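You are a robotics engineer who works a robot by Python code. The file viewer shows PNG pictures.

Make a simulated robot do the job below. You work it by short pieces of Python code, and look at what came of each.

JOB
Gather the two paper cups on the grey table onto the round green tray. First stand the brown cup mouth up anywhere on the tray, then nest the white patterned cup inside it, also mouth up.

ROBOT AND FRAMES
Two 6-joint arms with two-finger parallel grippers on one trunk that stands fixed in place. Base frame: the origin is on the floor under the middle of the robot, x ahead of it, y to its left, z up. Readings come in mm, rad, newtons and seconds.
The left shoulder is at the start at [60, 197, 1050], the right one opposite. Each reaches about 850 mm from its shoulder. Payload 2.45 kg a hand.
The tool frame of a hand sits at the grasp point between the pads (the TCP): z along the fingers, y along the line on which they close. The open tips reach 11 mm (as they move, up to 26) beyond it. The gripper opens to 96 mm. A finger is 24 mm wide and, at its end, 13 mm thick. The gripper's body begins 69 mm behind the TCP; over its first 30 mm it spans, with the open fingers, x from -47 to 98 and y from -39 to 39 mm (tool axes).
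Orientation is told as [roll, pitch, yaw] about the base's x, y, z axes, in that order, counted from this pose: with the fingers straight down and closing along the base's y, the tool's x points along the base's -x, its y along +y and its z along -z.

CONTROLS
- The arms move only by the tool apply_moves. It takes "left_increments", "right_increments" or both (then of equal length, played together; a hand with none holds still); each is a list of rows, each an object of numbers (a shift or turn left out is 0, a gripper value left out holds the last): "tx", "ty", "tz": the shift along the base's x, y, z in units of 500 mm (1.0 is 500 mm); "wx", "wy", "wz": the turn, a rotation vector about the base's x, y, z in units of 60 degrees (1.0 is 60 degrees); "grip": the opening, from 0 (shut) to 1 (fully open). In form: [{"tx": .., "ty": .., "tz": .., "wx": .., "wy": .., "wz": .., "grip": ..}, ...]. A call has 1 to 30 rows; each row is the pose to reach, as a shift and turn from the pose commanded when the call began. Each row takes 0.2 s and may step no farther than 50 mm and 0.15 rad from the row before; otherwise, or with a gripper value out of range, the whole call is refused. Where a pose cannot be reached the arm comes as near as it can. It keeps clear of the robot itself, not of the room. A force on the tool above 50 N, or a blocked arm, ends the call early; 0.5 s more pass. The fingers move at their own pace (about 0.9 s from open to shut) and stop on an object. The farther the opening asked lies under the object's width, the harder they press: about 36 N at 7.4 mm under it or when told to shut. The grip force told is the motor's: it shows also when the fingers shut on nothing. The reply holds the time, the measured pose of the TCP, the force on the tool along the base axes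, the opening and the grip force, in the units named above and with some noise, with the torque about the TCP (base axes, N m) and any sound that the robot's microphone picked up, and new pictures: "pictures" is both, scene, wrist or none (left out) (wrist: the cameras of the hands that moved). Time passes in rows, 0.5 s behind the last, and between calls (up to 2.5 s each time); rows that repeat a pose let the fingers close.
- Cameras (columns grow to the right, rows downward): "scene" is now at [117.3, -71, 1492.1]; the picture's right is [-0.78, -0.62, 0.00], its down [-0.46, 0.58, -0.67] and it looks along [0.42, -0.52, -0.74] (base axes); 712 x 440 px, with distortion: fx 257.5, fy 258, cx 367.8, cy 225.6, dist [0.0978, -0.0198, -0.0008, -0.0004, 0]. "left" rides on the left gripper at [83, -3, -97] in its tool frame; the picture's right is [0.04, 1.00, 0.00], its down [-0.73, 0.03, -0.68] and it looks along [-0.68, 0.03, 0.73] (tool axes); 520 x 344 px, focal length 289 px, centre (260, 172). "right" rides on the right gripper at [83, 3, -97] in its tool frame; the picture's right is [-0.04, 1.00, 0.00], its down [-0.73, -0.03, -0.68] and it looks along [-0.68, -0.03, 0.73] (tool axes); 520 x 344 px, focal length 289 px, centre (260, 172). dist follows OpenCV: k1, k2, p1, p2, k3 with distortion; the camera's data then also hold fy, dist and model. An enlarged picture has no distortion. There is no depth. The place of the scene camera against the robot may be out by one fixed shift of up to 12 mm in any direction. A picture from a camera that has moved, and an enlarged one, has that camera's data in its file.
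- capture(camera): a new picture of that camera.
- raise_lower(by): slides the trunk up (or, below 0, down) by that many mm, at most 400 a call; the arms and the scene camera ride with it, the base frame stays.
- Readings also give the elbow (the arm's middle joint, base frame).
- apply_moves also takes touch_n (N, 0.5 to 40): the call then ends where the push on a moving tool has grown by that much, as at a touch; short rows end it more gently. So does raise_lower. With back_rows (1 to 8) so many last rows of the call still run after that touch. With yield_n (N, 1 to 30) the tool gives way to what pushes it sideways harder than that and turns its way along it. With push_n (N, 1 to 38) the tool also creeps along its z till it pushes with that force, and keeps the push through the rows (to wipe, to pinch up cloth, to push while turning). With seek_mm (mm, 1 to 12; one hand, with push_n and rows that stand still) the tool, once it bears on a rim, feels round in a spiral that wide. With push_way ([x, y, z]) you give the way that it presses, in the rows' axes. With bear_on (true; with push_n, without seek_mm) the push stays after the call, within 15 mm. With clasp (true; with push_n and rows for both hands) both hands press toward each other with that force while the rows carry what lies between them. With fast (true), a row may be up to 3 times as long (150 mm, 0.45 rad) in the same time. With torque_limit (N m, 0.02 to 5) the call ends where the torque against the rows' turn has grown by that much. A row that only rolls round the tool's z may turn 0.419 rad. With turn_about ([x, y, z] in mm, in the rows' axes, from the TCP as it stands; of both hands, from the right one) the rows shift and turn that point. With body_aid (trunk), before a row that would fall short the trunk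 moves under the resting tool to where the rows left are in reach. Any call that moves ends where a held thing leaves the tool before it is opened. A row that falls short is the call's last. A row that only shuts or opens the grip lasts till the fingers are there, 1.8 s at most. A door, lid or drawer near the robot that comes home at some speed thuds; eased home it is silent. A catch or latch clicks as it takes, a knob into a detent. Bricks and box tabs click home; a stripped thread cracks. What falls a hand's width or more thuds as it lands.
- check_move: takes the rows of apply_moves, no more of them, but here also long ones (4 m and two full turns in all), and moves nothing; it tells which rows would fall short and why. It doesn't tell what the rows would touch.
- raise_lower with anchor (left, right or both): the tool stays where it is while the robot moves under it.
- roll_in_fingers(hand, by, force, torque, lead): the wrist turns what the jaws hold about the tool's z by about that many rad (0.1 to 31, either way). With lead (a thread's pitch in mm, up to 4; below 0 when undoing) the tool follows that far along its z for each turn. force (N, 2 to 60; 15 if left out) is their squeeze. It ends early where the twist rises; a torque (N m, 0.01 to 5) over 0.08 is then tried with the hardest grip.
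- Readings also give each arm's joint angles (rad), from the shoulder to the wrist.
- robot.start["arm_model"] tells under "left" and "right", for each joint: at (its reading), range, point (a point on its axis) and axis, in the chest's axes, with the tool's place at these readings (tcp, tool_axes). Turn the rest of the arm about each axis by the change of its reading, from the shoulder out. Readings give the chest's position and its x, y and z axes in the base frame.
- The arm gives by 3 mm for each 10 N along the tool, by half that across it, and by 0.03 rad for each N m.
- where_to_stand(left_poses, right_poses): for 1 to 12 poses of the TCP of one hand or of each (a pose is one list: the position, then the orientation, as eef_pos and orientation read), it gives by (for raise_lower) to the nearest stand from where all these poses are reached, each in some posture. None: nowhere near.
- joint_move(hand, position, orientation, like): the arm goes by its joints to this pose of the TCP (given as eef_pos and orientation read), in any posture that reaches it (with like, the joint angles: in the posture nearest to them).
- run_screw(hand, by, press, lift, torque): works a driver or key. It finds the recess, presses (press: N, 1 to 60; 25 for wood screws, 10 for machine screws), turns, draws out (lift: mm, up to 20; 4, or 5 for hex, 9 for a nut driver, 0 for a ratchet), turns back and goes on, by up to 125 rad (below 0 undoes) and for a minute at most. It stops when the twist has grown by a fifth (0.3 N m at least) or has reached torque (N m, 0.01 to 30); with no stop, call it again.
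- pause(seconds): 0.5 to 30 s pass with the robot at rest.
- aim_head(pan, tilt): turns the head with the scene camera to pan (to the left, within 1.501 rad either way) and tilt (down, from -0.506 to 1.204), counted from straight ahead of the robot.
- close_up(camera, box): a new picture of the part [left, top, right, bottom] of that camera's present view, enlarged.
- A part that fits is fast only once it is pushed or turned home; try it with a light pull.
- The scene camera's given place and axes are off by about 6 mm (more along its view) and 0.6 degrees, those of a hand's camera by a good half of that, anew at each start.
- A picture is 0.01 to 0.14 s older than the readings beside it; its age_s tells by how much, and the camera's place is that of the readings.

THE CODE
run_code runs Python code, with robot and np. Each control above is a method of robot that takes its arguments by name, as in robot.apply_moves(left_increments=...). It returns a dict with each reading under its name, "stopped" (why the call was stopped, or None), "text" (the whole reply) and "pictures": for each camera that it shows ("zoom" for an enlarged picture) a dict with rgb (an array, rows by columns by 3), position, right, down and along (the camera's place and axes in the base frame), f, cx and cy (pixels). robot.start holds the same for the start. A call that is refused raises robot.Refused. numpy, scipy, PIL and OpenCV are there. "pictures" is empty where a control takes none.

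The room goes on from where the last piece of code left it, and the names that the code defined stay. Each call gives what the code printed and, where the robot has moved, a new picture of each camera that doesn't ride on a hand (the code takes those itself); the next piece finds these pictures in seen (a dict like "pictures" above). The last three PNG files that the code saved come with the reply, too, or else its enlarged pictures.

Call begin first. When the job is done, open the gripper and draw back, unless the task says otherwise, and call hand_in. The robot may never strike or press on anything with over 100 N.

Request:
begin()

```text
The code runs in /workdir/runs/start0.
clock: 0.0
left_eef_pos: [496.7, -20.7, 1096.3]
left_orientation: [-0.002, 0.0, 0.0]
left_wrist_force: [-0.4, -0.1, -0.1]
left_wrist_torque: [0.01, 0.03, -0.01]
left_finger_gap: 96.0
left_finger_force: 0.0
left_joint angles: [-0.6, 0.709, 0.0, 1.164, -0.286, 1.475, 0.656]
left_elbow: [260.6, 147.7, 1314.5]
right_eef_pos: [180.6, -558.0, 1007.8]
right_orientation: [0.0, 0.001, 0.0]
right_wrist_force: [-0.2, -0.1, 0.0]
right_wrist_torque: [-0.02, 0.01, 0.01]
right_finger_gap: 96.3
right_finger_force: 0.1
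right_joint angles: [1.162, -0.054, 0.0, 1.902, -0.166, 0.977, -1.091]
right_elbow: [68.5, -325.4, 1358.8]
trunk travel left (down, up): [-525.0, 65.0]
chest position: [0.5, 0.5, 1048.3]
chest axes: [[1.0, 0.0002, -0.0004], [-0.0002, 1.0, 0.0], [0.0004, 0.0, 1.0]]
head pan, tilt: [-0.897, 0.836]
at 0 s; pictures: scene
```

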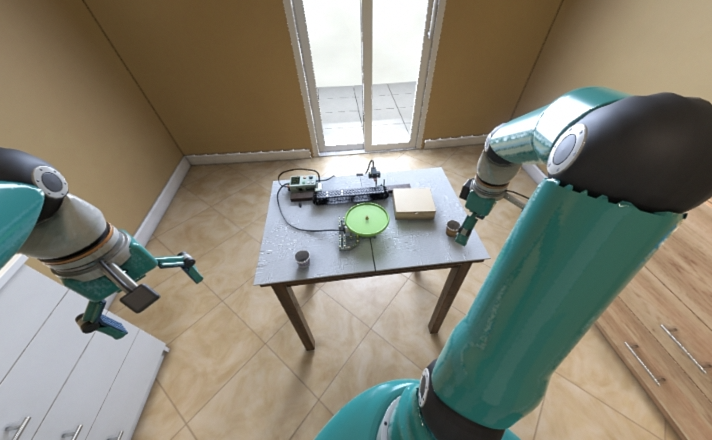

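```python
from PIL import Image
import json
s=robot.start
print({k:v for k,v in s.items() if k not in('pictures','text')})
p=s['pictures']['scene']
print({k:v for k,v in p.items() if k!='rgb'})
z1=robot.close_up(camera='scene',box=[245,150,495,305])
z2=robot.close_up(camera='scene',box=[280,195,400,275])
z3=robot.close_up(camera='scene',box=[385,180,495,260])
print({k:v for k,v in z1['pictures']['zoom'].items() if k!='rgb'}, z1['pictures']['zoom']['rgb'].shape)
```

```text
{'stopped': None, 'clock': 0.0, 'left_eef_pos': [496.7, -20.7, 1096.3], 'left_orientation': [-0.002, 0.0, 0.0], 'left_wrist_force': [-0.4, -0.1, -0.1], 'left_wrist_torque': [0.01, 0.03, -0.01], 'left_finger_gap': 96.0, 'left_finger_force': 0.0, 'left_joint angles': [-0.6, 0.709, 0.0, 1.164, -0.286, 1.475, 0.656], 'left_elbow': [260.6, 147.7, 1314.5], 'right_eef_pos': [180.6, -558.0, 1007.8], 'right_orientation': [0.0, 0.001, 0.0], 'right_wrist_force': [-0.2, -0.1, 0.0], 'right_wrist_torque': [-0.02, 0.01, 0.01], 'right_finger_gap': 96.3, 'right_finger_force': 0.1, 'right_joint angles': [1.162, -0.054, 0.0, 1.902, -0.166, 0.977, -1.091], 'right_elbow': [68.5, -325.4, 1358.8], 'trunk travel left (down, up)': [-525.0, 65.0], 'chest position': [0.5, 0.5, 1048.3], 'chest axes': [[1.0, 0.0002, -0.0004], [-0.0002, 1.0, 0.0], [0.0004, 0.0, 1.0]], 'head pan, tilt': [-0.897, 0.836], 'arm_model': {'left': {'at': [-0.59952, 0.70878, 0.0, 1.16413, -0.28658, 1.4748, 0.65642], 'range': [[-2.25147, 2.25147], [-1.46608, 2.05949], [0.0, 0.0], [0.03491, 2.56563], [-2.86234, 2.86234], [-2.00713, 2.00713], [-3.00197, 3.00197]], 'point': [[59.6, 143.0, -147.0], [59.6, 197.2, 1.5], [113.5, 188.7, 85.8], [261.6, 146.7, 266.0], [342.2, 97.2, 291.3], [495.1, -20.7, 273.0], [495.1, -20.9, 203.0]], 'axis': [[-0.0004, 0.3429, 0.9394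], [0.5644, 0.7755, -0.2829], [0.0, 0.0, 0.0], [0.5644, 0.7755, -0.2829], [-0.7882, 0.6081, 0.0943], [0.6107, 0.7918, -0.0015], [-0.0003, 0.0022, 1.0]], 'slides': [False, False, False, False, False, False, False], 'tcp': [495.2, -21.2, 51.4], 'tool_axes': [[-1.0, 0.0006, -0.0003], [0.0006, 1.0, -0.0021], [0.0003, -0.0022, -1.0]]}, 'right': {'at': [1.16204, -0.0548, 0.0, 1.90223, -0.16616, 0.97721, -1.09083], 'range': [[-2.25147, 2.25147], [-1.46608, 2.05949], [0.0, 0.0], [0.03491, 2.56563], [-2.86234, 2.86234], [-2.00713, 2.00713], [-3.00197, 3.00197]], 'point': [[59.6, -142.9, -147.0], [59.6, -197.2, 1.5], [57.3, -226.8, 97.5], [66.2, -327.2, 312.0], [105.0, -414.4, 290.0], [179.2, -557.0, 181.6], [179.2, -557.1, 111.6]], 'axis': [[0.0004, 0.3429, -0.9394], [0.9176, 0.3734, 0.1367], [0.0, 0.0, 0.0], [0.9176, 0.3734, 0.1367], [0.3826, -0.7356, -0.5591], [0.887, 0.4617, -0.0005], [-0.0003, -0.0006, -1.0]], 'slides': [False, False, False, False, False, False, False], 'tcp': [179.1, -557.1, -40.0], 'tool_axes': [[-1.0, 0.0001, 0.0003], [0.0001, 1.0, -0.0006], [-0.0003, -0.0006, -1.0]]}}}
{'position': array([ 117.3,  -71. , 1492.1]), 'right': array([-7.814e-01, -6.240e-01,  3.000e-04]), 'down': array([-0.4634,  0.58  , -0.6699]), 'along': array([ 0.4179, -0.5236, -0.7424]), 'f': 257.5, 'cx': 367.8, 'cy': 225.6, 'fy': 258.0, 'dist': array([ 0.0978, -0.0198, -0.0008, -0.0004,  0.    ]), 'model': 'radial', 'age_s': 0.09}
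{'position': array([ 117.3,  -71. , 1492.1]), 'right': array([-7.814e-01, -6.240e-01,  3.000e-04]), 'down': array([-0.4634,  0.58  , -0.6699]), 'along': array([ 0.4179, -0.5236, -0.7424]), 'f': 742.9, 'cx': 349.8, 'cy': 215.7, 'age_s': 0.09} (443, 712, 3)
at 0 s; pictures: 002_zoom.png, 003_zoom.png, 004_zoom.png
```

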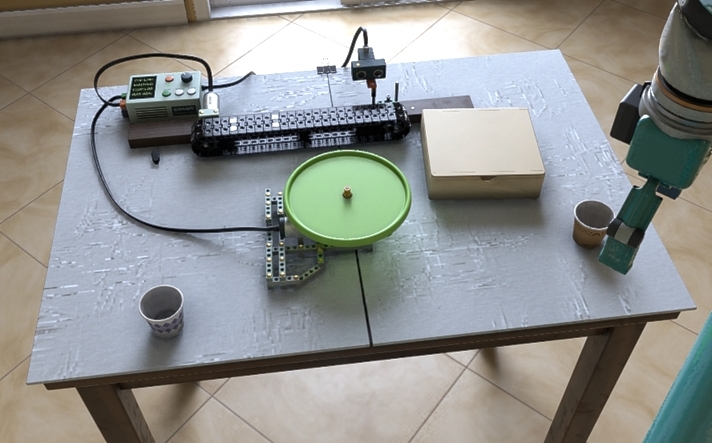

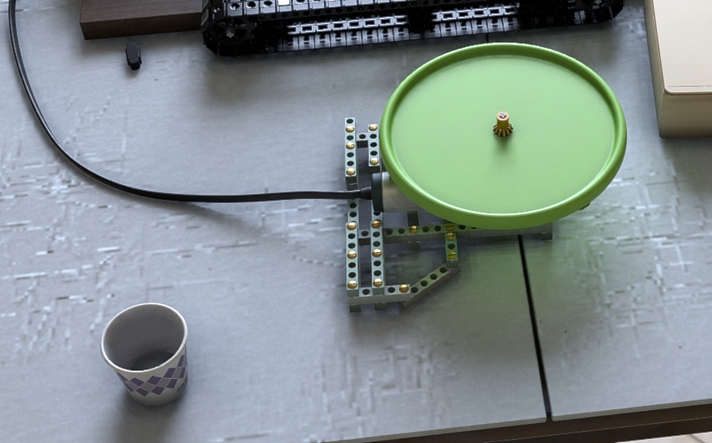

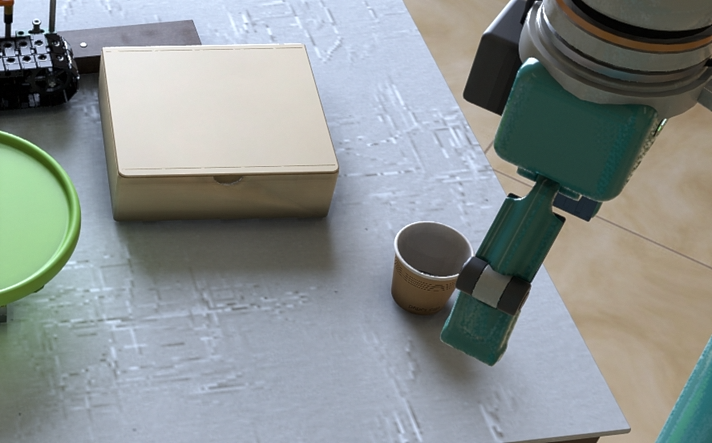

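```python
import cv2
def save(p,name,scale=1):
    im=Image.fromarray(p['rgb'])
    if scale!=1: im=im.resize((int(im.width*scale),int(im.height*scale)),Image.LANCZOS)
    im.save(name)
def meta(p): return {k:(np.round(v,4).tolist() if isinstance(v,np.ndarray) else v) for k,v in p.items() if k!='rgb'}
def ray(p,u,v):
    if 'dist' in p and p.get('dist') is not None:
        K=np.array([[p['f'],0,p['cx']],[0,p.get('fy',p['f']),p['cy']],[0,0,1]])
        x,y=cv2.undistortPoints(np.array([[[u,v]]],float),K,np.array(p['dist']))[0,0]
    else:
        x=(u-p['cx'])/p['f']; y=(v-p['cy'])/p.get('fy',p['f'])
    d=np.array(p['along'])+x*np.array(p['right'])+y*np.array(p['down'])
    return np.array(p['position'],float),d/np.linalg.norm(d)
def onz(p,u,v,z):
    o,d=ray(p,u,v); return o+d*(z-o[2])/d[2]
def proj(p,P):
    P=np.atleast_2d(P)-np.array(p['position'])
    c=np.stack([P@np.array(p['right']),P@np.array(p['down']),P@np.array(p['along'])],1)
    if 'dist' in p and p.get('dist') is not None:
        K=np.array([[p['f'],0,p['cx']],[0,p.get('fy',p['f']),p['cy']],[0,0,1]])
        return cv2.projectPoints(c,np.zeros(3),np.zeros(3),K,np.array(p['dist']))[0][:,0]
    return np.stack([p['cx']+p['f']*c[:,0]/c[:,2],p['cy']+p.get('fy',p['f'])*c[:,1]/c[:,2]],1)
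def tri(rays):
    A=np.zeros((3,3));b=np.zeros(3)
    for o,d in rays:
        M=np.eye(3)-np.outer(d,d);A+=M;b+=M@o
    P=np.linalg.solve(A,b)
    return P,[np.linalg.norm(np.cross(P-o,d)) for o,d in rays]
zb=robot.close_up(camera='scene',box=[432,212,476,242])['pictures']['zoom']
zw=robot.close_up(camera='scene',box=[282,243,326,273])['pictures']['zoom']
r=robot.capture(camera='right')['pictures']['right']
save(zb,'a.png');save(zw,'b.png');save(r,'c.png',2)
print(meta(r))
Z1=z1['pictures']['zoom']
for z in (700,750,800):
    print(z,[np.round(onz(Z1,u,v,z)) for u,v in [(27,383),(695,308),(558,50),(80,89),(167,328),(588,240),(347,197)]])
```

```text
{'position': [96.6, -551.8, 1101.3], 'right': [0.0403, 0.9992, 0.0003], 'down': [0.7348, -0.0298, 0.6777], 'along': [0.6771, -0.0271, -0.7354], 'f': 288.7, 'cx': 260.0, 'cy': 172.0, 'age_s': 0.087}
700 [array([ 696., -179.,  700.]), array([ 115., -782.,  700.]), array([  521., -1177.,   700.]), array([1102., -570.,  700.]), array([ 624., -336.,  700.]), array([ 275., -801.,  700.]), array([ 589., -656.,  700.])]
750 [array([ 660., -172.,  750.]), array([ 115., -738.,  750.]), array([  496., -1107.,   750.]), array([1039., -539.,  750.]), array([ 592., -319.,  750.]), array([ 265., -755.,  750.]), array([ 560., -619.,  750.])]
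800 [array([ 623., -165.,  800.]), array([ 115., -693.,  800.]), array([  470., -1037.,   800.]), array([ 977., -507.,  800.]), array([ 560., -303.,  800.]), array([ 255., -709.,  800.]), array([ 530., -582.,  800.])]
at 0 s; pictures: a.png, b.png, c.png
```

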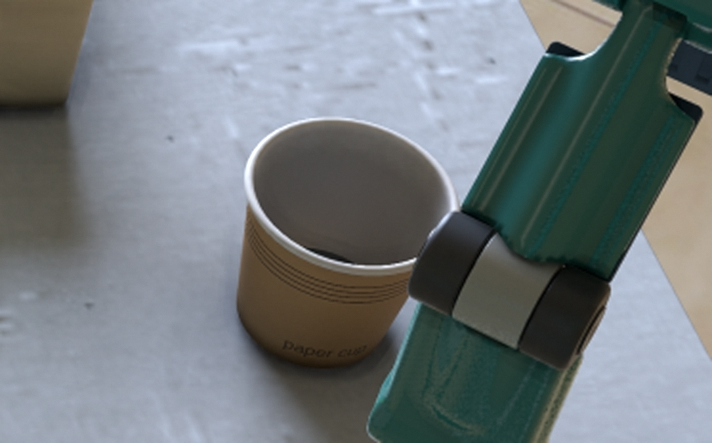

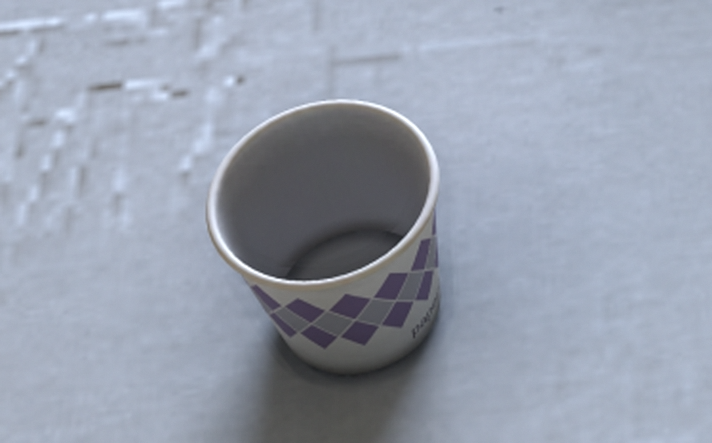

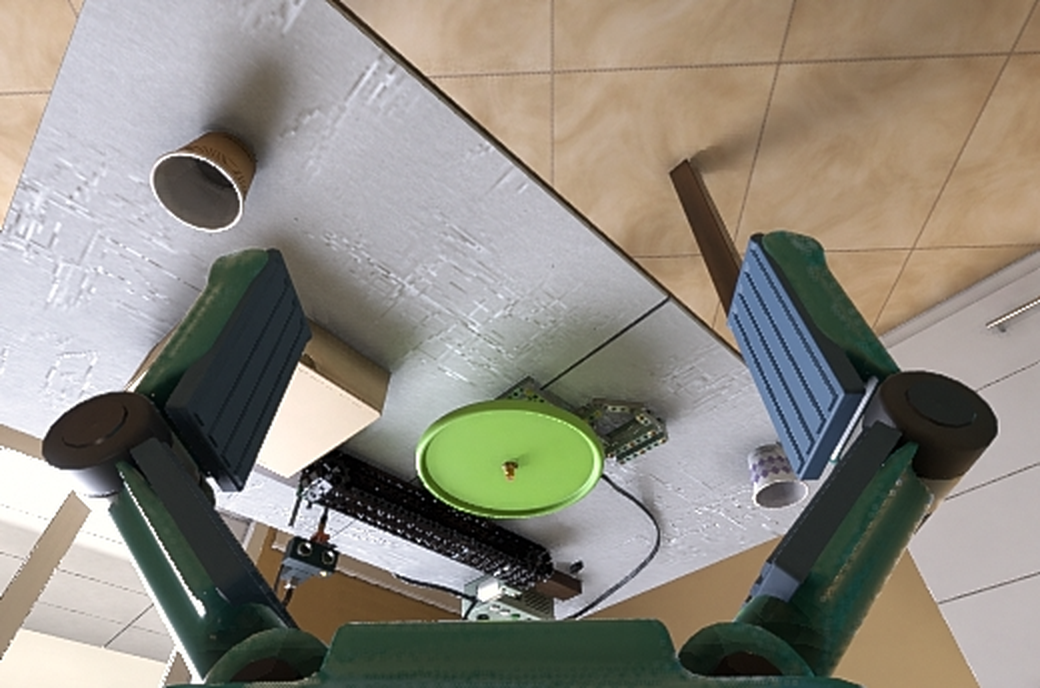

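```python
Z2=z2['pictures']['zoom'];Z3=z3['pictures']['zoom']
R0=r
print('pin',tri([ray(Z2,503,116),ray(r,511/2,473/2)]))
print('brown rim c',tri([ray(zb,352,196),ray(r,197/2,190/2)]))
print('white rim c',tri([ray(zw,323,192),ray(r,780/2,492/2)]))
print('seam front',tri([ray(Z1,371,346),ray(r,668/2,298/2)]))
rb=robot.close_up(camera='right',box=[60,55,150,125])['pictures']['zoom']
rt=robot.close_up(camera='right',box=[195,175,345,275])['pictures']['zoom']
save(rb,'a.png');save(rt,'b.png')
```

```text
pin (array([ 528.27116358, -580.88060866,  808.56199594]), [np.float64(7.06921967162006), np.float64(7.06921967162004)])
brown rim c (array([ 264.88668978, -761.49906924,  781.10455821]), [np.float64(8.718101436690343), np.float64(8.718101436690398)])
white rim c (array([ 593.55281118, -321.81690611,  789.92855402]), [np.float64(4.4657296990964355), np.float64(4.465729699096107)])
seam front (array([ 385.21730742, -449.05648402,  746.28802513]), [np.float64(4.96923178811307), np.float64(4.969231788112942)])
at 0 s; pictures: a.png, b.png
```

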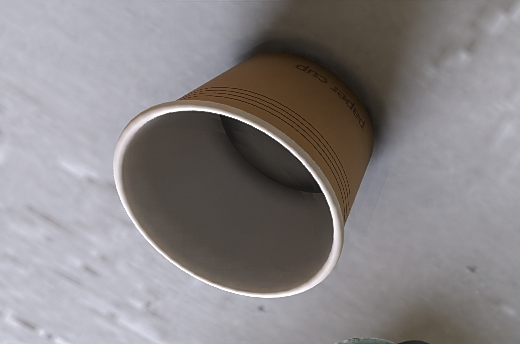

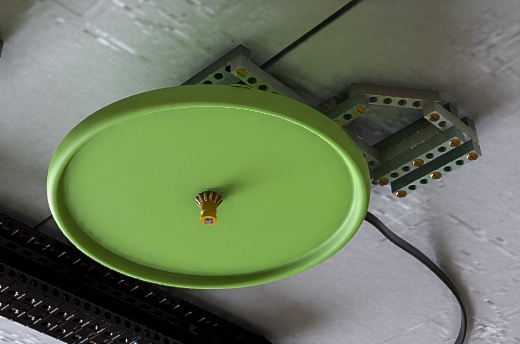

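```python
from scipy.spatial.transform import Rotation as Rot
RZ0=np.diag([-1.,1,-1])
def o2R(o): return Rot.from_euler('xyz',o).as_matrix()@RZ0
def R2o(R): return Rot.from_matrix(R@RZ0).as_euler('xyz')
cmd={'p':np.array(s['right_eef_pos'],float),'R':o2R([0,0,0]),'g':1.0}
last={'r':s}
def show(r):
    print('t',r.get('clock'),'pos',r['right_eef_pos'],'ori',r['right_orientation'],'F',r['right_wrist_force'],'gap',r['right_finger_gap'],'gf',r['right_finger_force'],'stop',r['stopped'])
def rows_to(p,R,step=30,rstep=0.1,g=None,nmin=1,ease=True):
    dp=np.array(p,float)-cmd['p']; rv=Rot.from_matrix(R@cmd['R'].T).as_rotvec()
    k=1.5 if ease else 1
    n=int(max(nmin,np.ceil(k*np.linalg.norm(dp)/step),np.ceil(k*np.linalg.norm(rv)/rstep)))
    rows=[]
    for i in range(1,n+1):
        a=i/n
        if ease: a=a*a*(3-2*a)
        row=dict(zip(['tx','ty','tz','wx','wy','wz'],[float(x) for x in list(a*dp/500)+list(a*rv/(np.pi/3))]))
        if g is not None: row['grip']=float(g)
        rows.append(row)
    return rows
def go(p,o=None,step=40,rstep=0.13,g=None,pictures='none',quiet=False,**kw):
    R=cmd['R'] if o is None else (o2R(o) if np.ndim(o)==1 else o)
    rows=rows_to(p,R,step,rstep,g,ease=kw.pop('ease',True))
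    assert len(rows)<=30,len(rows)
    a=dict(right_increments=rows,**kw)
    if pictures!='none': a['pictures']=pictures
    r=robot.apply_moves(**a)
    last['r']=r
    if r['stopped']:
        cmd['p']=np.array(r['right_eef_pos'],float);cmd['R']=o2R(r['right_orientation'])
        print(r['text'])
    else:
        cmd['p']=np.array(p,float);cmd['R']=R
    if g is not None: cmd['g']=g
    if not quiet: show(r)
    return r
def chk(p,o):
    R=o2R(o) if np.ndim(o)==1 else o
    print(robot.check_move(right_increments=rows_to(p,R,60,0.2,ease=False))['text'])
views={}
def snap(name,box=None):
    r=robot.pause(seconds=0.5)
    p=robot.capture(camera='right')['pictures']['right'] if box is None else robot.close_up(camera='right',box=box)['pictures']['zoom']
    p['tcp']=np.array(r['right_eef_pos']);p['Rt']=o2R(r['right_orientation'])
    views[name]=p
    return p
def zoom_at(name,P,half=45):
    p=snap(name+'_full')
    u,v=proj(p,P)[0]
    hw=half*520/344
    u=np.clip(u,hw,520-hw);v=np.clip(v,half,344-half)
    z=robot.close_up(camera='right',box=[int(u-hw),int(v-half),int(u+hw),int(v+half)])['pictures']['zoom']
    z['tcp']=p['tcp'];z['Rt']=p['Rt'];views[name]=z
    return z
for q in (rb,rt,R0):
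    q['tcp']=np.array(s['right_eef_pos']);q['Rt']=o2R(s['right_orientation'])
views['b0']=rb;views['t0']=rt
for yaw in (0,-0.6,-1.2):
    chk([265,-760,900],[0,0,yaw])
```

```text
every row is in reach
every row is in reach
every row is in reach
at 0 s; pictures: scene
```

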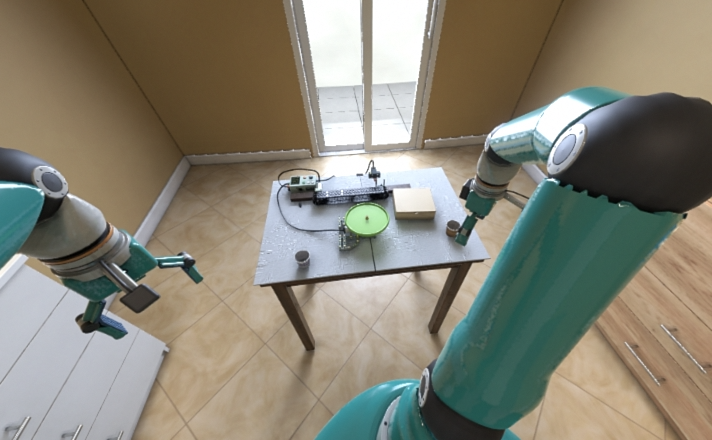

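```python
B=np.array([265,-760,781.])
go([215,-700,930],[0,0,-0.9])
save(zoom_at('b1',B-[0,0,15],45),'a.png',1.5)
go([225,-760,890],[0,0,0])
save(zoom_at('b2',B-[0,0,15],55),'b.png',1.5)
save(views['b2_full'],'c.png',1.5)
```

```text
t 3.2 pos [213.9, -699.1, 930.5] ori [0.001, 0.003, -0.901] F [-0.6, 0.4, -0.2] gap 96.3 gf 0.0 stop None
t 6.2 pos [223.8, -758.6, 889.7] ori [-0.001, 0.007, -0.004] F [0.6, 0.3, 0.1] gap 96.3 gf 0.1 stop None
at 7 s; pictures: scene, a.png, b.png, c.png
```

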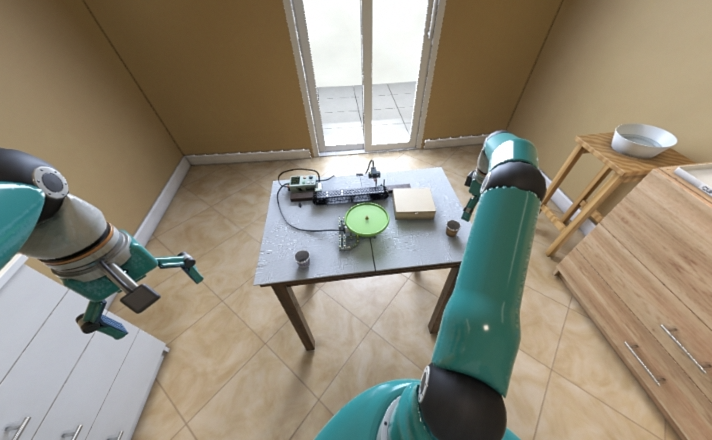

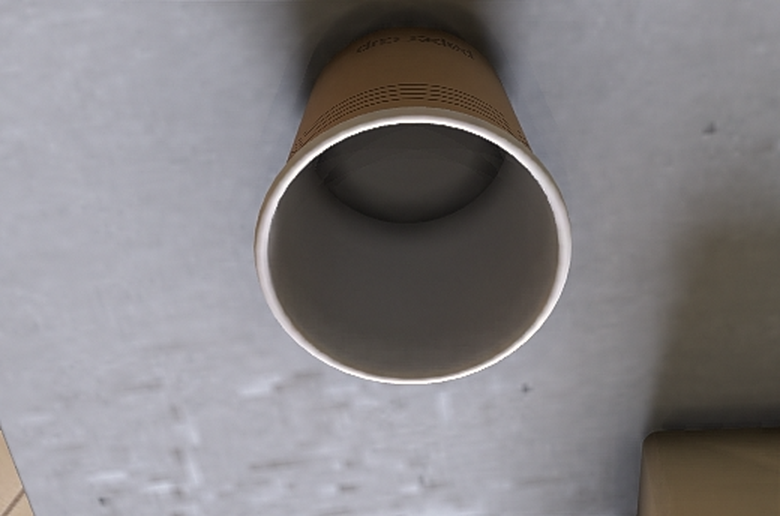

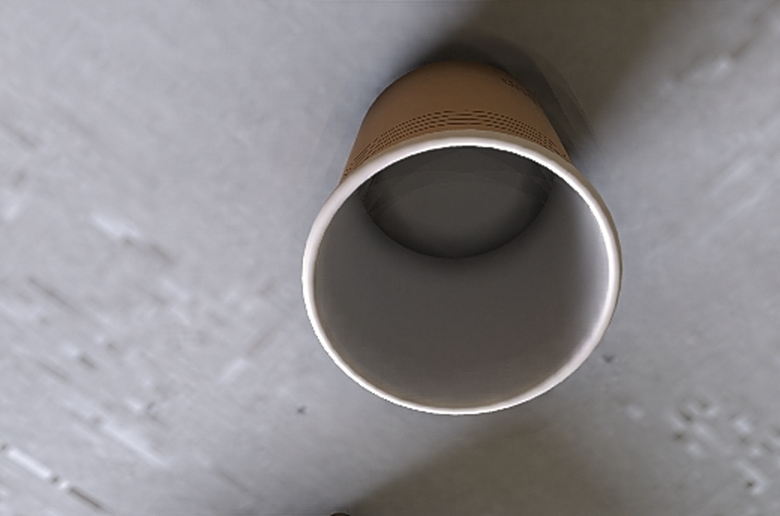

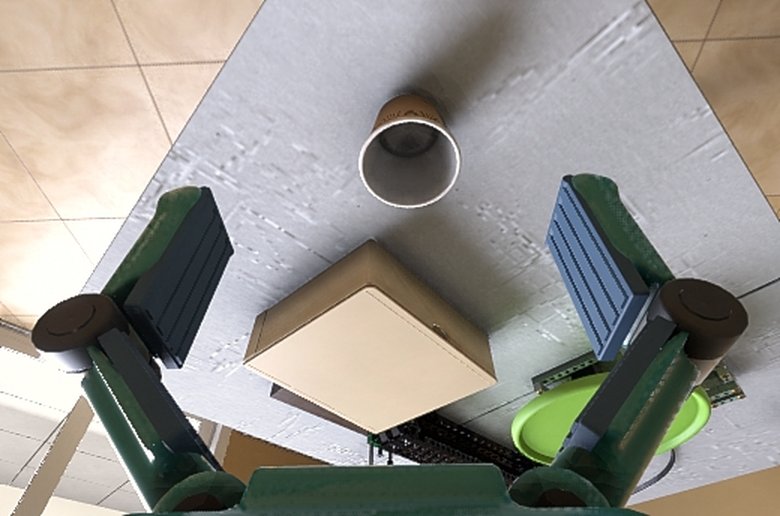

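```python
T=np.array([528,-581,795.])
go([300,-680,960],[0,0,0])
go([470,-580,940],[0,0,0])
save(zoom_at('t1',T,110),'a.png',1.5)
go([500,-520,940],[0,0,-1.0])
save(zoom_at('t2',T,110),'b.png',1.5)
save(views['t2_full'],'c.png',1.5)
```

```text
t 8.1 pos [300.3, -679.8, 958.6] ori [-0.003, 0.002, 0.003] F [-0.4, 0.6, 0.2] gap 96.3 gf 0.2 stop None
t 10.1 pos [469.5, -578.6, 940.4] ori [-0.001, 0.002, 0.003] F [0.2, 0.0, 0.6] gap 96.3 gf 0.0 stop None
t 13.3 pos [499.1, -518.9, 939.5] ori [-0.002, 0.003, -1.0] F [1.1, -0.3, -0.1] gap 96.3 gf 0.1 stop None
at 14 s; pictures: scene, a.png, b.png, c.png
```

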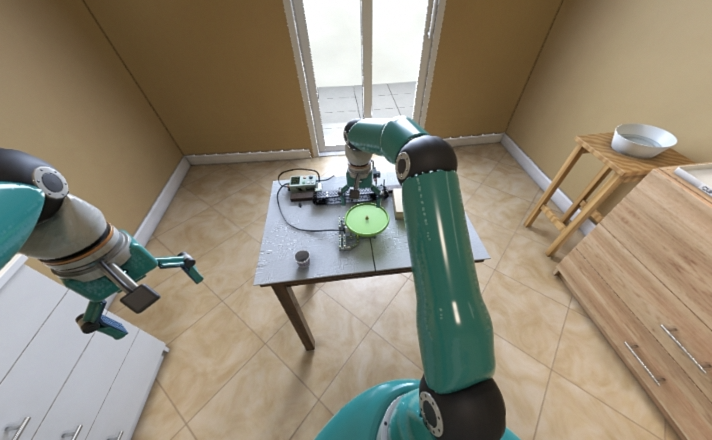

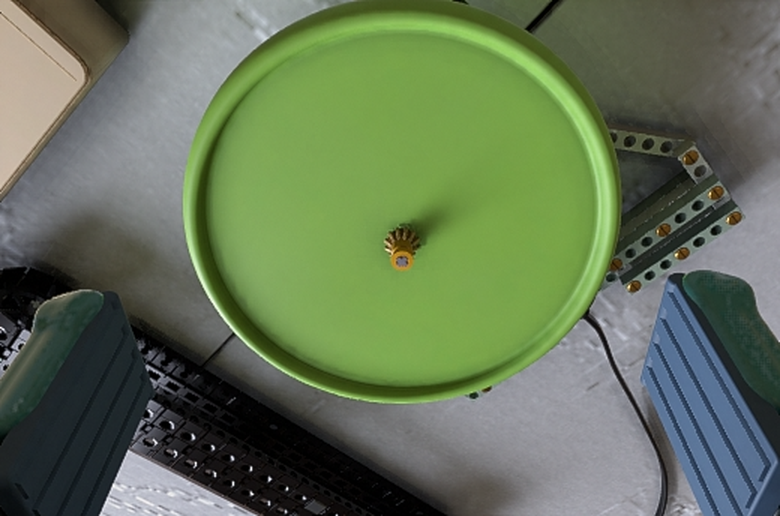

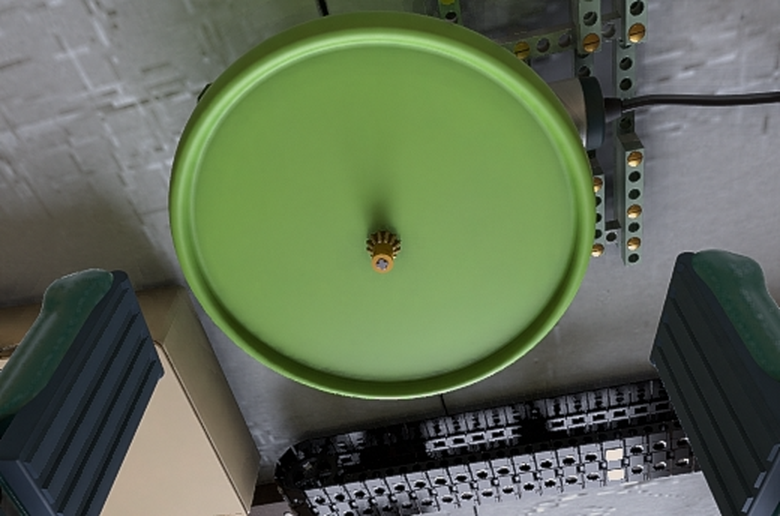

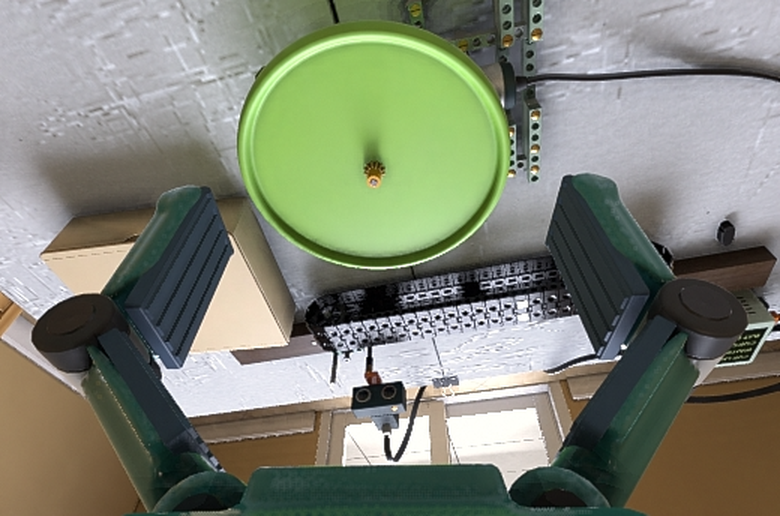

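```python
W=np.array([594,-322,785.])
go([560,-270,920],[0,0,-1.0])
save(zoom_at('w1',W-[0,0,15],55),'a.png',1.5)
go([550,-335,890],[0,0,0.3])
save(zoom_at('w2',W-[0,0,15],55),'b.png',1.5)
save(views['w2_full'],'c.png',1.5)
```

```text
t 16.1 pos [560.0, -268.5, 919.7] ori [-0.003, 0.003, -0.999] F [-0.1, -0.1, 0.2] gap 96.3 gf 0.1 stop None
t 20.0 pos [549.4, -335.3, 890.9] ori [-0.001, 0.004, 0.3] F [0.4, 1.1, -0.8] gap 96.3 gf 0.0 stop None
at 21 s; pictures: scene, a.png, b.png, c.png
```

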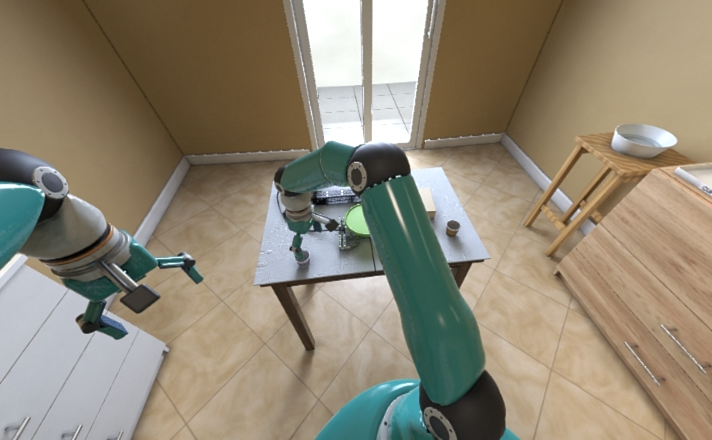

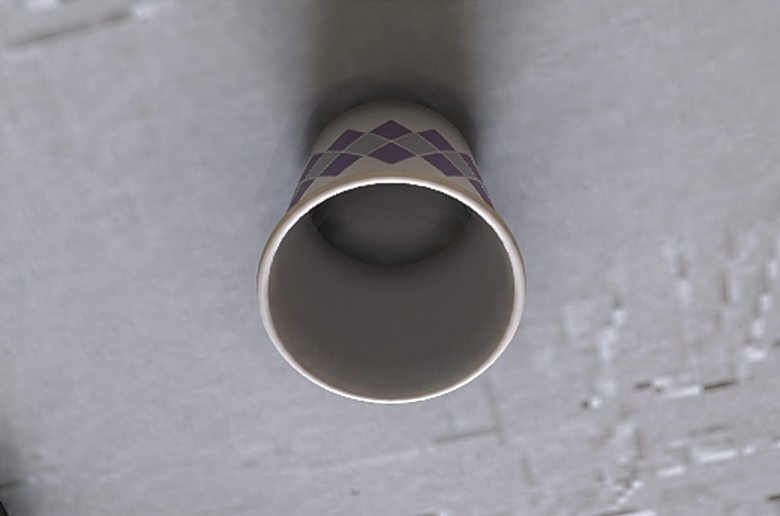

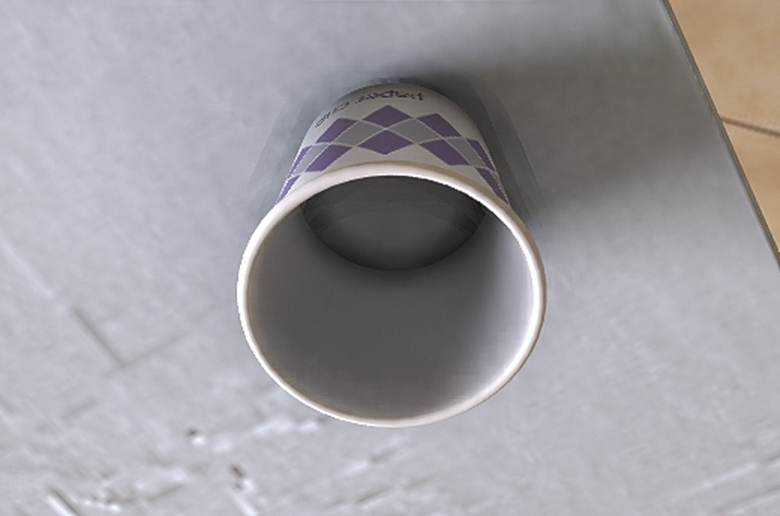

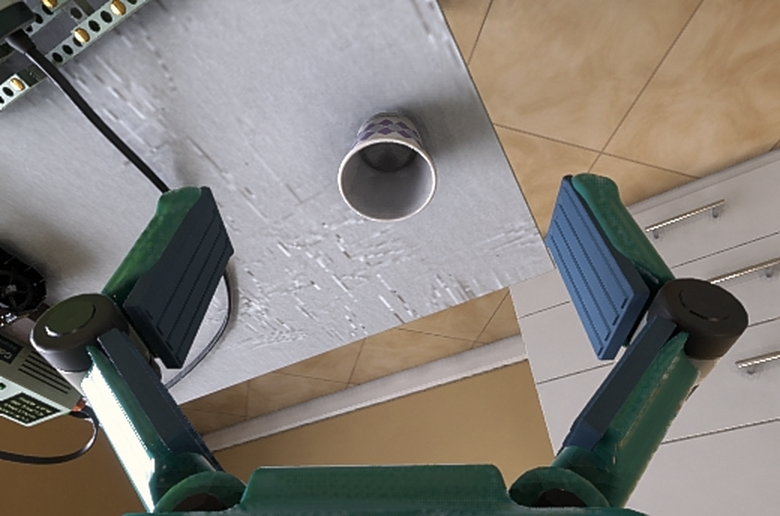

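```python
from scipy.optimize import least_squares
from scipy.ndimage import map_coordinates, gaussian_filter
def rim_edges(p,box,w=9,n=72):
    # box: left, top, right, bottom of the outer rim (picture px); returns inner and outer edge points
    g=gaussian_filter(p['rgb'].astype(float).min(2),0.7)
    if len(box)==4:
        l,t,r_,b=box; ell=(((l+r_)/2,(t+b)/2),(r_-l,b-t),0)
    else: ell=cv2.fitEllipse(np.array(box,np.float32))
    for it in range(2):
        (cx,cy),(A,Bb),an=ell; an=np.radians(an); ins=[];outs=[]
        for th in np.linspace(0,2*np.pi,n,endpoint=False):
            e=np.array([A/2*np.cos(th),Bb/2*np.sin(th)]); e=np.array([[np.cos(an),-np.sin(an)],[np.sin(an),np.cos(an)]])@e
            L=np.linalg.norm(e);d=e/L
            ts=np.arange(L-2*w,L+w*0.8,0.25)
            pts=np.array([cx,cy])+ts[:,None]*d
            v=map_coordinates(g,[pts[:,1],pts[:,0]],order=1,mode='nearest')
            gr=np.gradient(v)
            i=np.argmax(gr); j=i+np.argmin(gr[i:])
            ins.append(pts[i]);outs.append(pts[j])
        ins=np.array(ins);outs=np.array(outs)
        ell=cv2.fitEllipse(outs.astype(np.float32))
    return ins,outs
E={}
E['b0']=rim_edges(views['b0'],[(113,165),(150,108),(200,101),(290,135),(344,230),(320,282),(265,298),(170,260)])
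E['b1']=rim_edges(views['b1'],np.array([254,109,571,385])/1.5)
E['b2']=rim_edges(views['b2'],np.array([302,130,622,415])/1.5)
E['w1']=rim_edges(views['w1'],np.array([257,169,526,404])/1.5)
E['w2']=rim_edges(views['w2'],np.array([237,162,547,428])/1.5)
ims=[]
for k in E:
    im=views[k]['rgb'].copy()
    for q in E[k][0]: cv2.circle(im,tuple(np.round(q).astype(int)),1,(255,0,0),-1)
    for q in E[k][1]: cv2.circle(im,tuple(np.round(q).astype(int)),1,(0,0,255),-1)
    ims.append(cv2.resize(im,(520,344)) if im.shape[:2]!=(344,520) else im); print(k,im.shape,views[k]['f'],views[k]['cx'],views[k]['cy'])
ims.append(ims[0]*0)
Image.fromarray(np.vstack([np.hstack(ims[:3]),np.hstack(ims[3:])])).save('a.png')
```

```text
b0 (344, 520, 3) 1418.8 1021.7 575.0
b1 (344, 520, 3) 1103.5 244.7 378.4
b2 (344, 520, 3) 902.9 266.3 381.5
w1 (344, 520, 3) 899.0 252.2 358.8
w2 (344, 520, 3) 902.9 266.3 359.6
at 21 s; pictures: a.png
```

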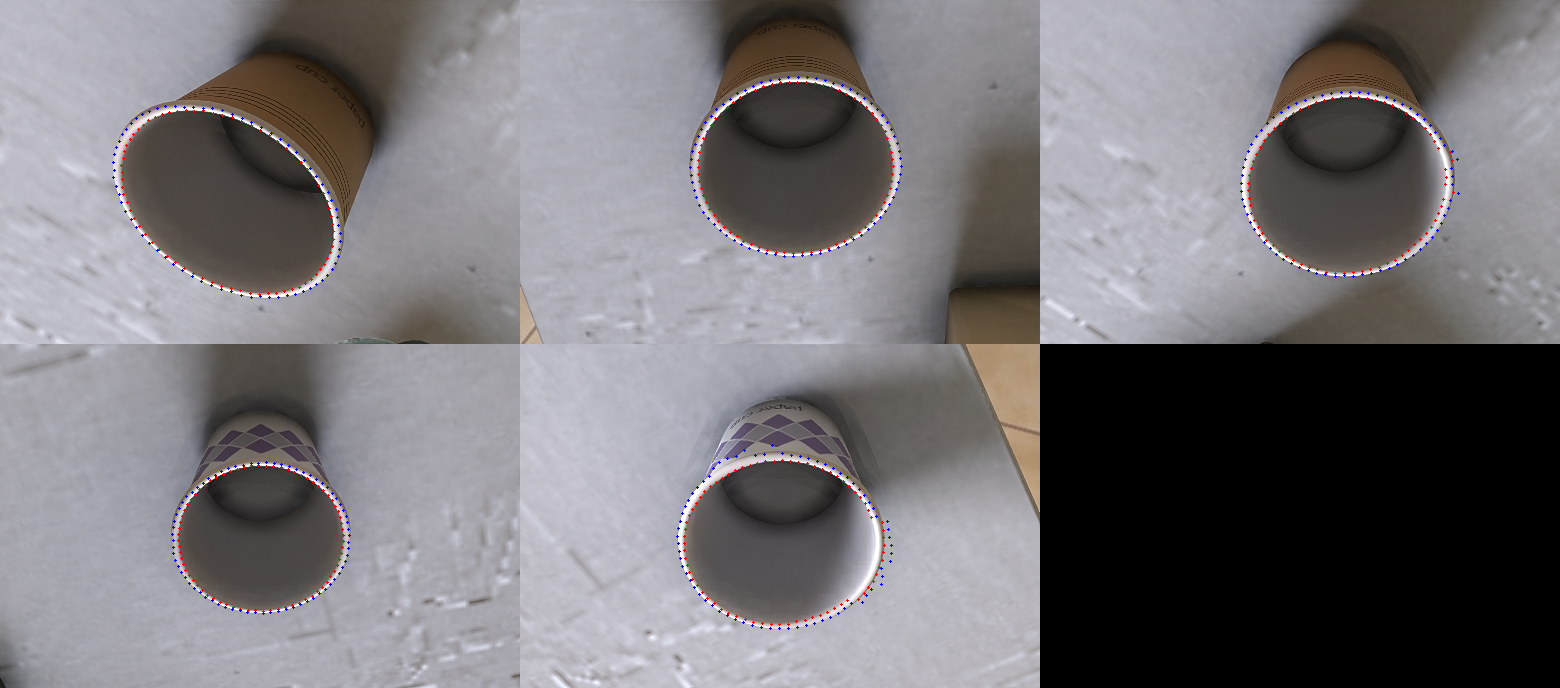

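```python
def corr(p,c):
    q=dict(p);Rt=p['Rt']
    dR=Rt@Rot.from_rotvec(c[3:6]).as_matrix()@Rt.T
    q['position']=np.array(p['position'])+Rt@c[:3]
    for k in('right','down','along'): q[k]=dR@np.array(p[k])
    return q
def rays(p,pts):
    pts=np.atleast_2d(pts)
    d=np.array(p['along'])+((pts[:,0]-p['cx'])/p['f'])[:,None]*np.array(p['right'])+((pts[:,1]-p['cy'])/p['f'])[:,None]*np.array(p['down'])
    return np.array(p['position']),d/np.linalg.norm(d,axis=1)[:,None]
def circ_res(p,pts,C,R):
    o,d=rays(p,pts);P=o+d*((C[2]-o[2])/d[:,2])[:,None]
    return np.linalg.norm(P[:,:2]-C[:2],axis=1)-R
pin={'t0':(208,220),'t1':(402/1.5,261/1.5),'t2':(382/1.5,264/1.5)}
def res(x,fix=False):
    c=x[:6]*(0 if fix else 1);out=[]
    for k in E:
        C=x[6:10] if k[0]=='b' else x[10:14]
        out.append(circ_res(corr(views[k],c),(E[k][0]+E[k][1])/2,C[:3],C[3])/0.4/3)
    for k,uv in pin.items():
        o,d=rays(corr(views[k],c),uv);out.append(np.cross(x[14:17]-o,d[0])/0.4)
    out.append(x[:3]/2.5);out.append(x[3:6]/0.005)
    return np.concatenate(out)
x0=np.r_[np.zeros(6),B,26,W,26,528,-581,808]
for fix in(True,False):
    so=least_squares(res,x0,args=(fix,),loss='soft_l1',x_scale='jac')
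    print(so.cost,np.round(so.x[:6],4),np.round(so.x[6:],1))
    print('sd',np.round(np.sqrt(np.diag(np.linalg.inv(so.jac.T@so.jac))),3))
cal=so.x[:6].copy();X=so.x.copy()
```

```text
141.29425791649626 [0. 0. 0. 0. 0. 0.] [ 257.6 -748.1  788.6   25.2  593.7 -322.3  784.8   26.   521.4 -577.
  810.3]
sd [2.5   2.5   2.5   0.005 0.005 0.005 0.41  0.201 0.622 0.137 0.257 0.197
 0.427 0.119 0.54  0.394 1.179]
19.743223590851432 [-3.7331e+00  3.7280e-01  4.5100e-02  3.6000e-03 -7.8000e-03 -2.4000e-03] [ 260.6 -748.4  793.6   24.7  593.6 -322.2  794.5   25.   522.1 -577.
  818.2]
sd [6.830e-01 6.210e-01 2.499e+00 2.000e-03 2.000e-03 1.000e-03 3.160e-01
 2.610e-01 2.668e+00 1.170e-01 2.640e-01 2.420e-01 2.660e+00 1.510e-01
 5.770e-01 4.220e-01 2.700e+00]
at 21 s; pictures: none, as the robot has not moved
```

```python
W=X[10:13].copy();B=X[6:9].copy()
go([610,-325,890],[0,0.5,0])
save(zoom_at('w3',W-[0,0,15],60),'a.png',1.5)
go([540,-325,900],[0,0,0])
go([490,-325,860],[0,-0.45,0])
save(zoom_at('w4',W-[0,0,20],55),'b.png',1.5)
fl=robot.close_up(camera='right',box=[100,105,200,185])['pictures']['zoom']
fr=robot.close_up(camera='right',box=[340,100,440,180])['pictures']['zoom']
for q in(fl,fr): q['tcp']=views['w4']['tcp'];q['Rt']=views['w4']['Rt']
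Image.fromarray(np.hstack([fl['rgb'],fr['rgb']])).save('c.png');print(fl['rgb'].shape)
```

```text
t 22.1 pos [592.2, -326.7, 889.9] ori [0.016, 0.36, 0.091] F [0.3, 0.4, -0.3] gap 96.3 gf 0.1 stop None
t 24.2 pos [522.3, -326.5, 900.7] ori [-0.026, -0.141, 0.084] F [-0.3, -0.3, 0.6] gap 96.3 gf 0.2 stop None
t 25.4 pos [488.8, -324.9, 872.4] ori [-0.057, -0.445, 0.09] F [0.3, -1.0, 0.1] gap 96.3 gf 0.0 stop None
(344, 520, 3)
at 26 s; pictures: scene, a.png, b.png, c.png
```

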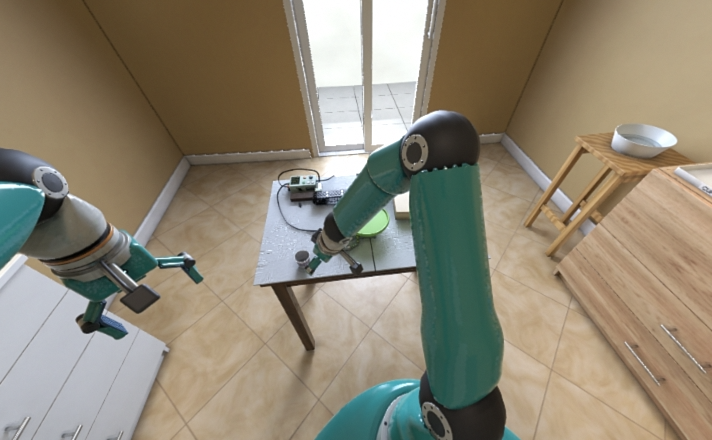

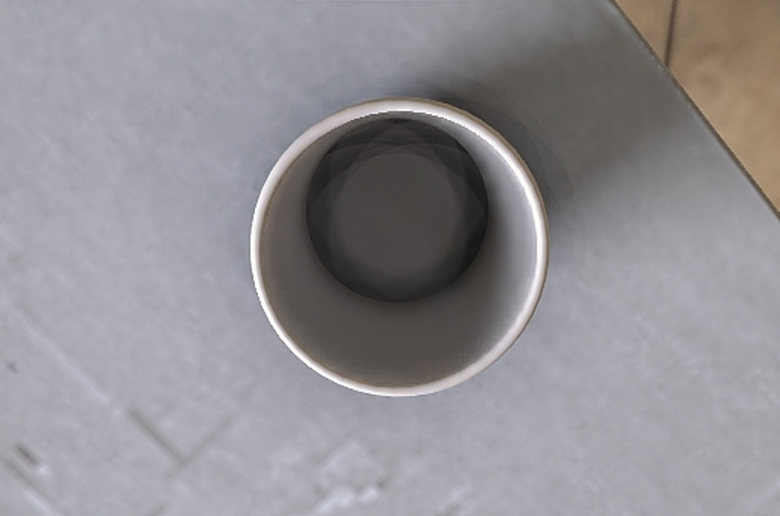

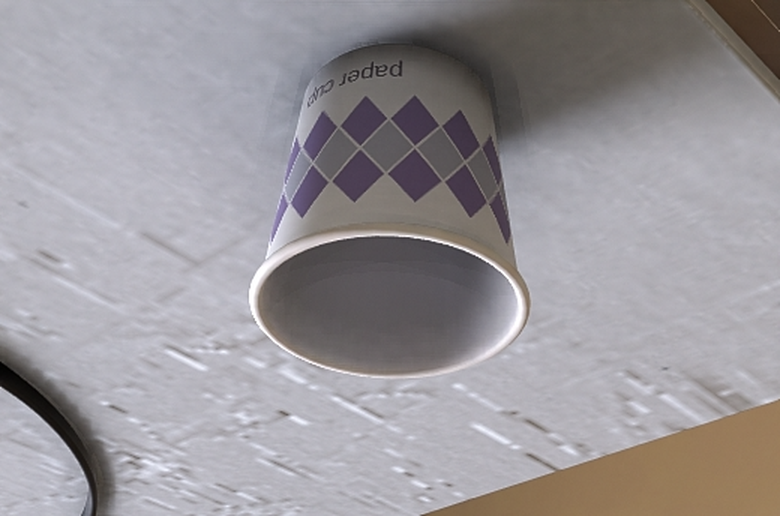

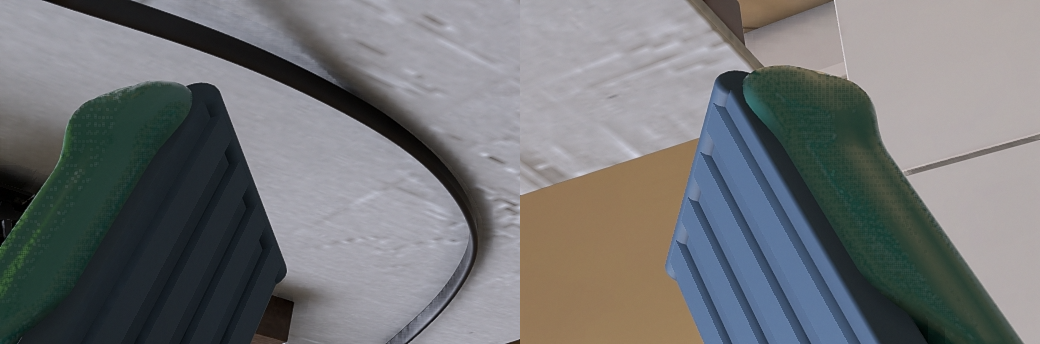

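```python
def sync(r=None):
    r=r or robot.pause(seconds=0.5)
    cmd['p']=np.array(r['right_eef_pos'],float);cmd['R']=o2R(r['right_orientation'])
_go=go
def go(p,o=None,**kw):
    r=_go(p,o,**kw)
    e=np.linalg.norm(np.array(r['right_eef_pos'])-cmd['p']);er=np.linalg.norm(Rot.from_matrix(o2R(r['right_orientation'])@cmd['R'].T).as_rotvec())
    if e>5 or er>0.025:
        print('OFF',e,er,r['text']);sync(r);raise RuntimeError('pose not reached')
    return r
sync()
go([500,-325,900],[0,0,0])
E['w3']=rim_edges(views['w3'],np.array([250,97,549,397])/1.5)
E['w4']=rim_edges(views['w4'],np.array([248,223,531,379])/1.5,w=7)
so=least_squares(res,X,loss='soft_l1',x_scale='jac')
print(so.cost,np.round(so.x[:6],4),np.round(so.x[6:],1))
print('sd',np.round(np.sqrt(np.diag(np.linalg.inv(so.jac.T@so.jac))),3))
cal=so.x[:6].copy();X=so.x.copy()
def intool(p,uv,axis,val):
    o,d=rays(corr(p,cal),uv);o=p['Rt'].T@(o-p['tcp']);d=p['Rt'].T@d[0]
    return o+d*(val-o[axis])/d[axis]
for p,uv,y in[(fl,(216,86),-48.1),(fl,(288,272),-48.1),(fr,(718-520,74),48.1),(fr,(665-520,268),48.1)]:
    print(np.round(intool(p,uv,1,y),1))
```

```text
t 28.1 pos [499.6, -325.5, 901.6] ori [0.008, 0.0, 0.002] F [0.3, -0.5, -0.1] gap 96.3 gf 0.2 stop None
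39.8113375400574 [-3.4052e+00 -3.9280e-01  4.4095e+00  1.6000e-03 -7.8000e-03 -3.1000e-03] [ 260.6 -748.7  788.5   24.8  593.4 -322.3  789.4   25.   521.8 -577.
  813.6]
sd [6.25e-01 5.65e-01 9.84e-01 2.00e-03 2.00e-03 1.00e-03 3.14e-01 2.52e-01
 8.08e-01 1.13e-01 2.38e-01 1.99e-01 3.85e-01 1.27e-01 5.33e-01 3.76e-01
 1.14e+00]
[ 17.  -48.1   5. ]
[ -6.9 -48.1   5.2]
[14.6 48.1  9.4]
[-9.9 48.1  9.2]
at 28 s; pictures: scene
```

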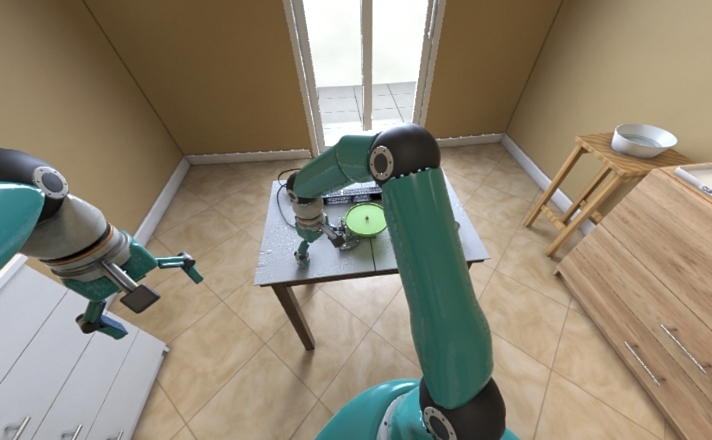

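```python
W=X[10:13].copy();B=X[6:9].copy();PIN=X[14:17].copy()
def axis_close(p,uv,C):
    o,d=rays(corr(p,cal),uv);d=d[0]
    t=((C[:2]-o[:2])@d[:2])/(d[:2]@d[:2]);P=o+t*d
    return np.round([np.linalg.norm(P[:2]-C[:2]),P[2]],1)
def on_cyl(p,uv,C,R,near=True):
    o,d=rays(corr(p,cal),uv);d=d[0]
    a=d[:2]@d[:2];b=2*(o[:2]-C[:2])@d[:2];c=((o[:2]-C[:2])**2).sum()-R*R
    t=(-b+(-1 if near else 1)*np.sqrt(b*b-4*a*c))/(2*a);return np.round(o+t*d,1)
for uv in[(268,250),(285,178),(302,100),(514,255),(503,175),(493,100),(248,303),(531,303)]: print(uv,axis_close(views['w4'],np.array(uv)/1.5,W))
for R in(17.5,18,19,20):
    print(R,on_cyl(views['w4'],np.array((393,43))/1.5,W,R),on_cyl(views['w2'],np.array((388,81))/1.5,W,R),on_cyl(views['b2'],np.array((452,61))/1.5,B,R),on_cyl(views['b0'],np.array((330,69)),B,R))
def ctri(l): return tri([(lambda od:(od[0],od[1][0]))(rays(corr(views[k],cal),uv)) for k,uv in l])
print('table spot',ctri([('b1',np.array((526,389))/1.5),('b2',np.array((608,358))/1.5),('b0',(471,269))]))
print('table spot',ctri([('w1',np.array((588,405))/1.5),('w2',np.array((191,434))/1.5)]))
# tray: floor edge circle and outer outline
flo={'t1':np.array([(207,215),(228,120),(300,55),(400,31),(500,57),(570,125),(592,220),(560,310),(490,365),(400,386),(310,365),(240,305)])/1.5,
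     't2':np.array([(195,210),(215,130),(290,68),(380,48),(470,68),(545,130),(571,215),(545,300),(470,361),(385,380),(300,361),(225,298)])/1.5,
     't0':np.array([(63,190),(100,138),(200,107),(300,122),(352,185),(320,243),(200,276),(100,245)])}
def rr(x): return np.concatenate([circ_res(corr(views[k],cal),v,x[:3],x[3]) for k,v in flo.items()])
so=least_squares(rr,[522,-577,795,75]);print(so.x,np.round(so.fun,1))
for k,uv in[('t1',np.array((402,240))/1.5),('t2',np.array((383,245))/1.5),('t0',(209,201))]: print('gear',axis_close(views[k],uv,PIN))
```

```text
(268, 250) [ 23.1 778.7]
(285, 178) [ 21.  762.2]
(302, 100) [ 18.8 743.4]
(514, 255) [ 23.  777.7]
(503, 175) [ 20.9 759.6]
(493, 100) [ 18.9 741.7]
(248, 303) [ 26.  790.7]
(531, 303) [ 26.1 788.3]
17.5 [ 576.  -323.9  742.6] [ 576.9 -328.   741.4] [ 243.1 -748.5  740.8] [ 248.  -736.5  740.8]
18 [ 575.5 -323.9  743.1] [ 576.4 -328.1  742.5] [ 242.6 -748.5  742. ] [ 247.7 -736.1  741.6]
19 [ 574.5 -323.9  744. ] [ 575.4 -328.3  744.8] [ 241.6 -748.6  744.4] [ 247.1 -735.4  743.1]
20 [ 573.5 -323.9  744.9] [ 574.4 -328.6  747. ] [ 240.6 -748.6  746.9] [ 246.4 -734.6  744.6]
table spot (array([ 278.53499411, -722.66439433,  795.84401538]), [np.float64(27.82878529256965), np.float64(6.668277051896941), np.float64(27.686086330698032)])
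table spot (array([ 667.59134128, -349.93849472,  743.21829023]), [np.float64(0.2843464390493655), np.float64(0.28434643904927964)])
[ 521.60654235 -576.88461459  800.86022748   72.50369398] [ 0.6  2.2  1.6  0.9  0.3 -0.5 -1.2 -0.2 -0.5  0.4  0.2 -0.4 -0.9  0.1
 -0.8 -0.4  0.1  0.7  0.3 -0.3 -1.3 -0.6 -0.8 -1.5  1.  -2.1 -1.1  2.1
  0.3 -0.4  1.9  0.4]
gear [1.000e-01 7.977e+02]
gear [1.000e-01 8.006e+02]
gear [4.000e-01 8.024e+02]
at 28 s; pictures: none, as the robot has not moved
```

```python
def grip(mm,n=1):
    r=robot.apply_moves(right_increments=[{'grip':float(min(1,mm/96))}]*n);cmd['g']=min(1,mm/96);last['r']=r;show(r);return r
go([450,-420,940],[0,0,-0.3])
grip(52,2)
p=snap('f52',[150,70,380,222])
save(p,'a.png',2)
```

```text
t 29.5 pos [447.4, -422.0, 941.7] ori [0.001, -0.004, -0.299] F [0.1, 0.1, 0.6] gap 96.3 gf 0.0 stop None
t 30.4 pos [447.9, -421.6, 941.2] ori [0.001, -0.002, -0.299] F [0.3, 0.1, -0.3] gap 52.3 gf 0.2 stop None
at 31 s; pictures: scene, a.png
```

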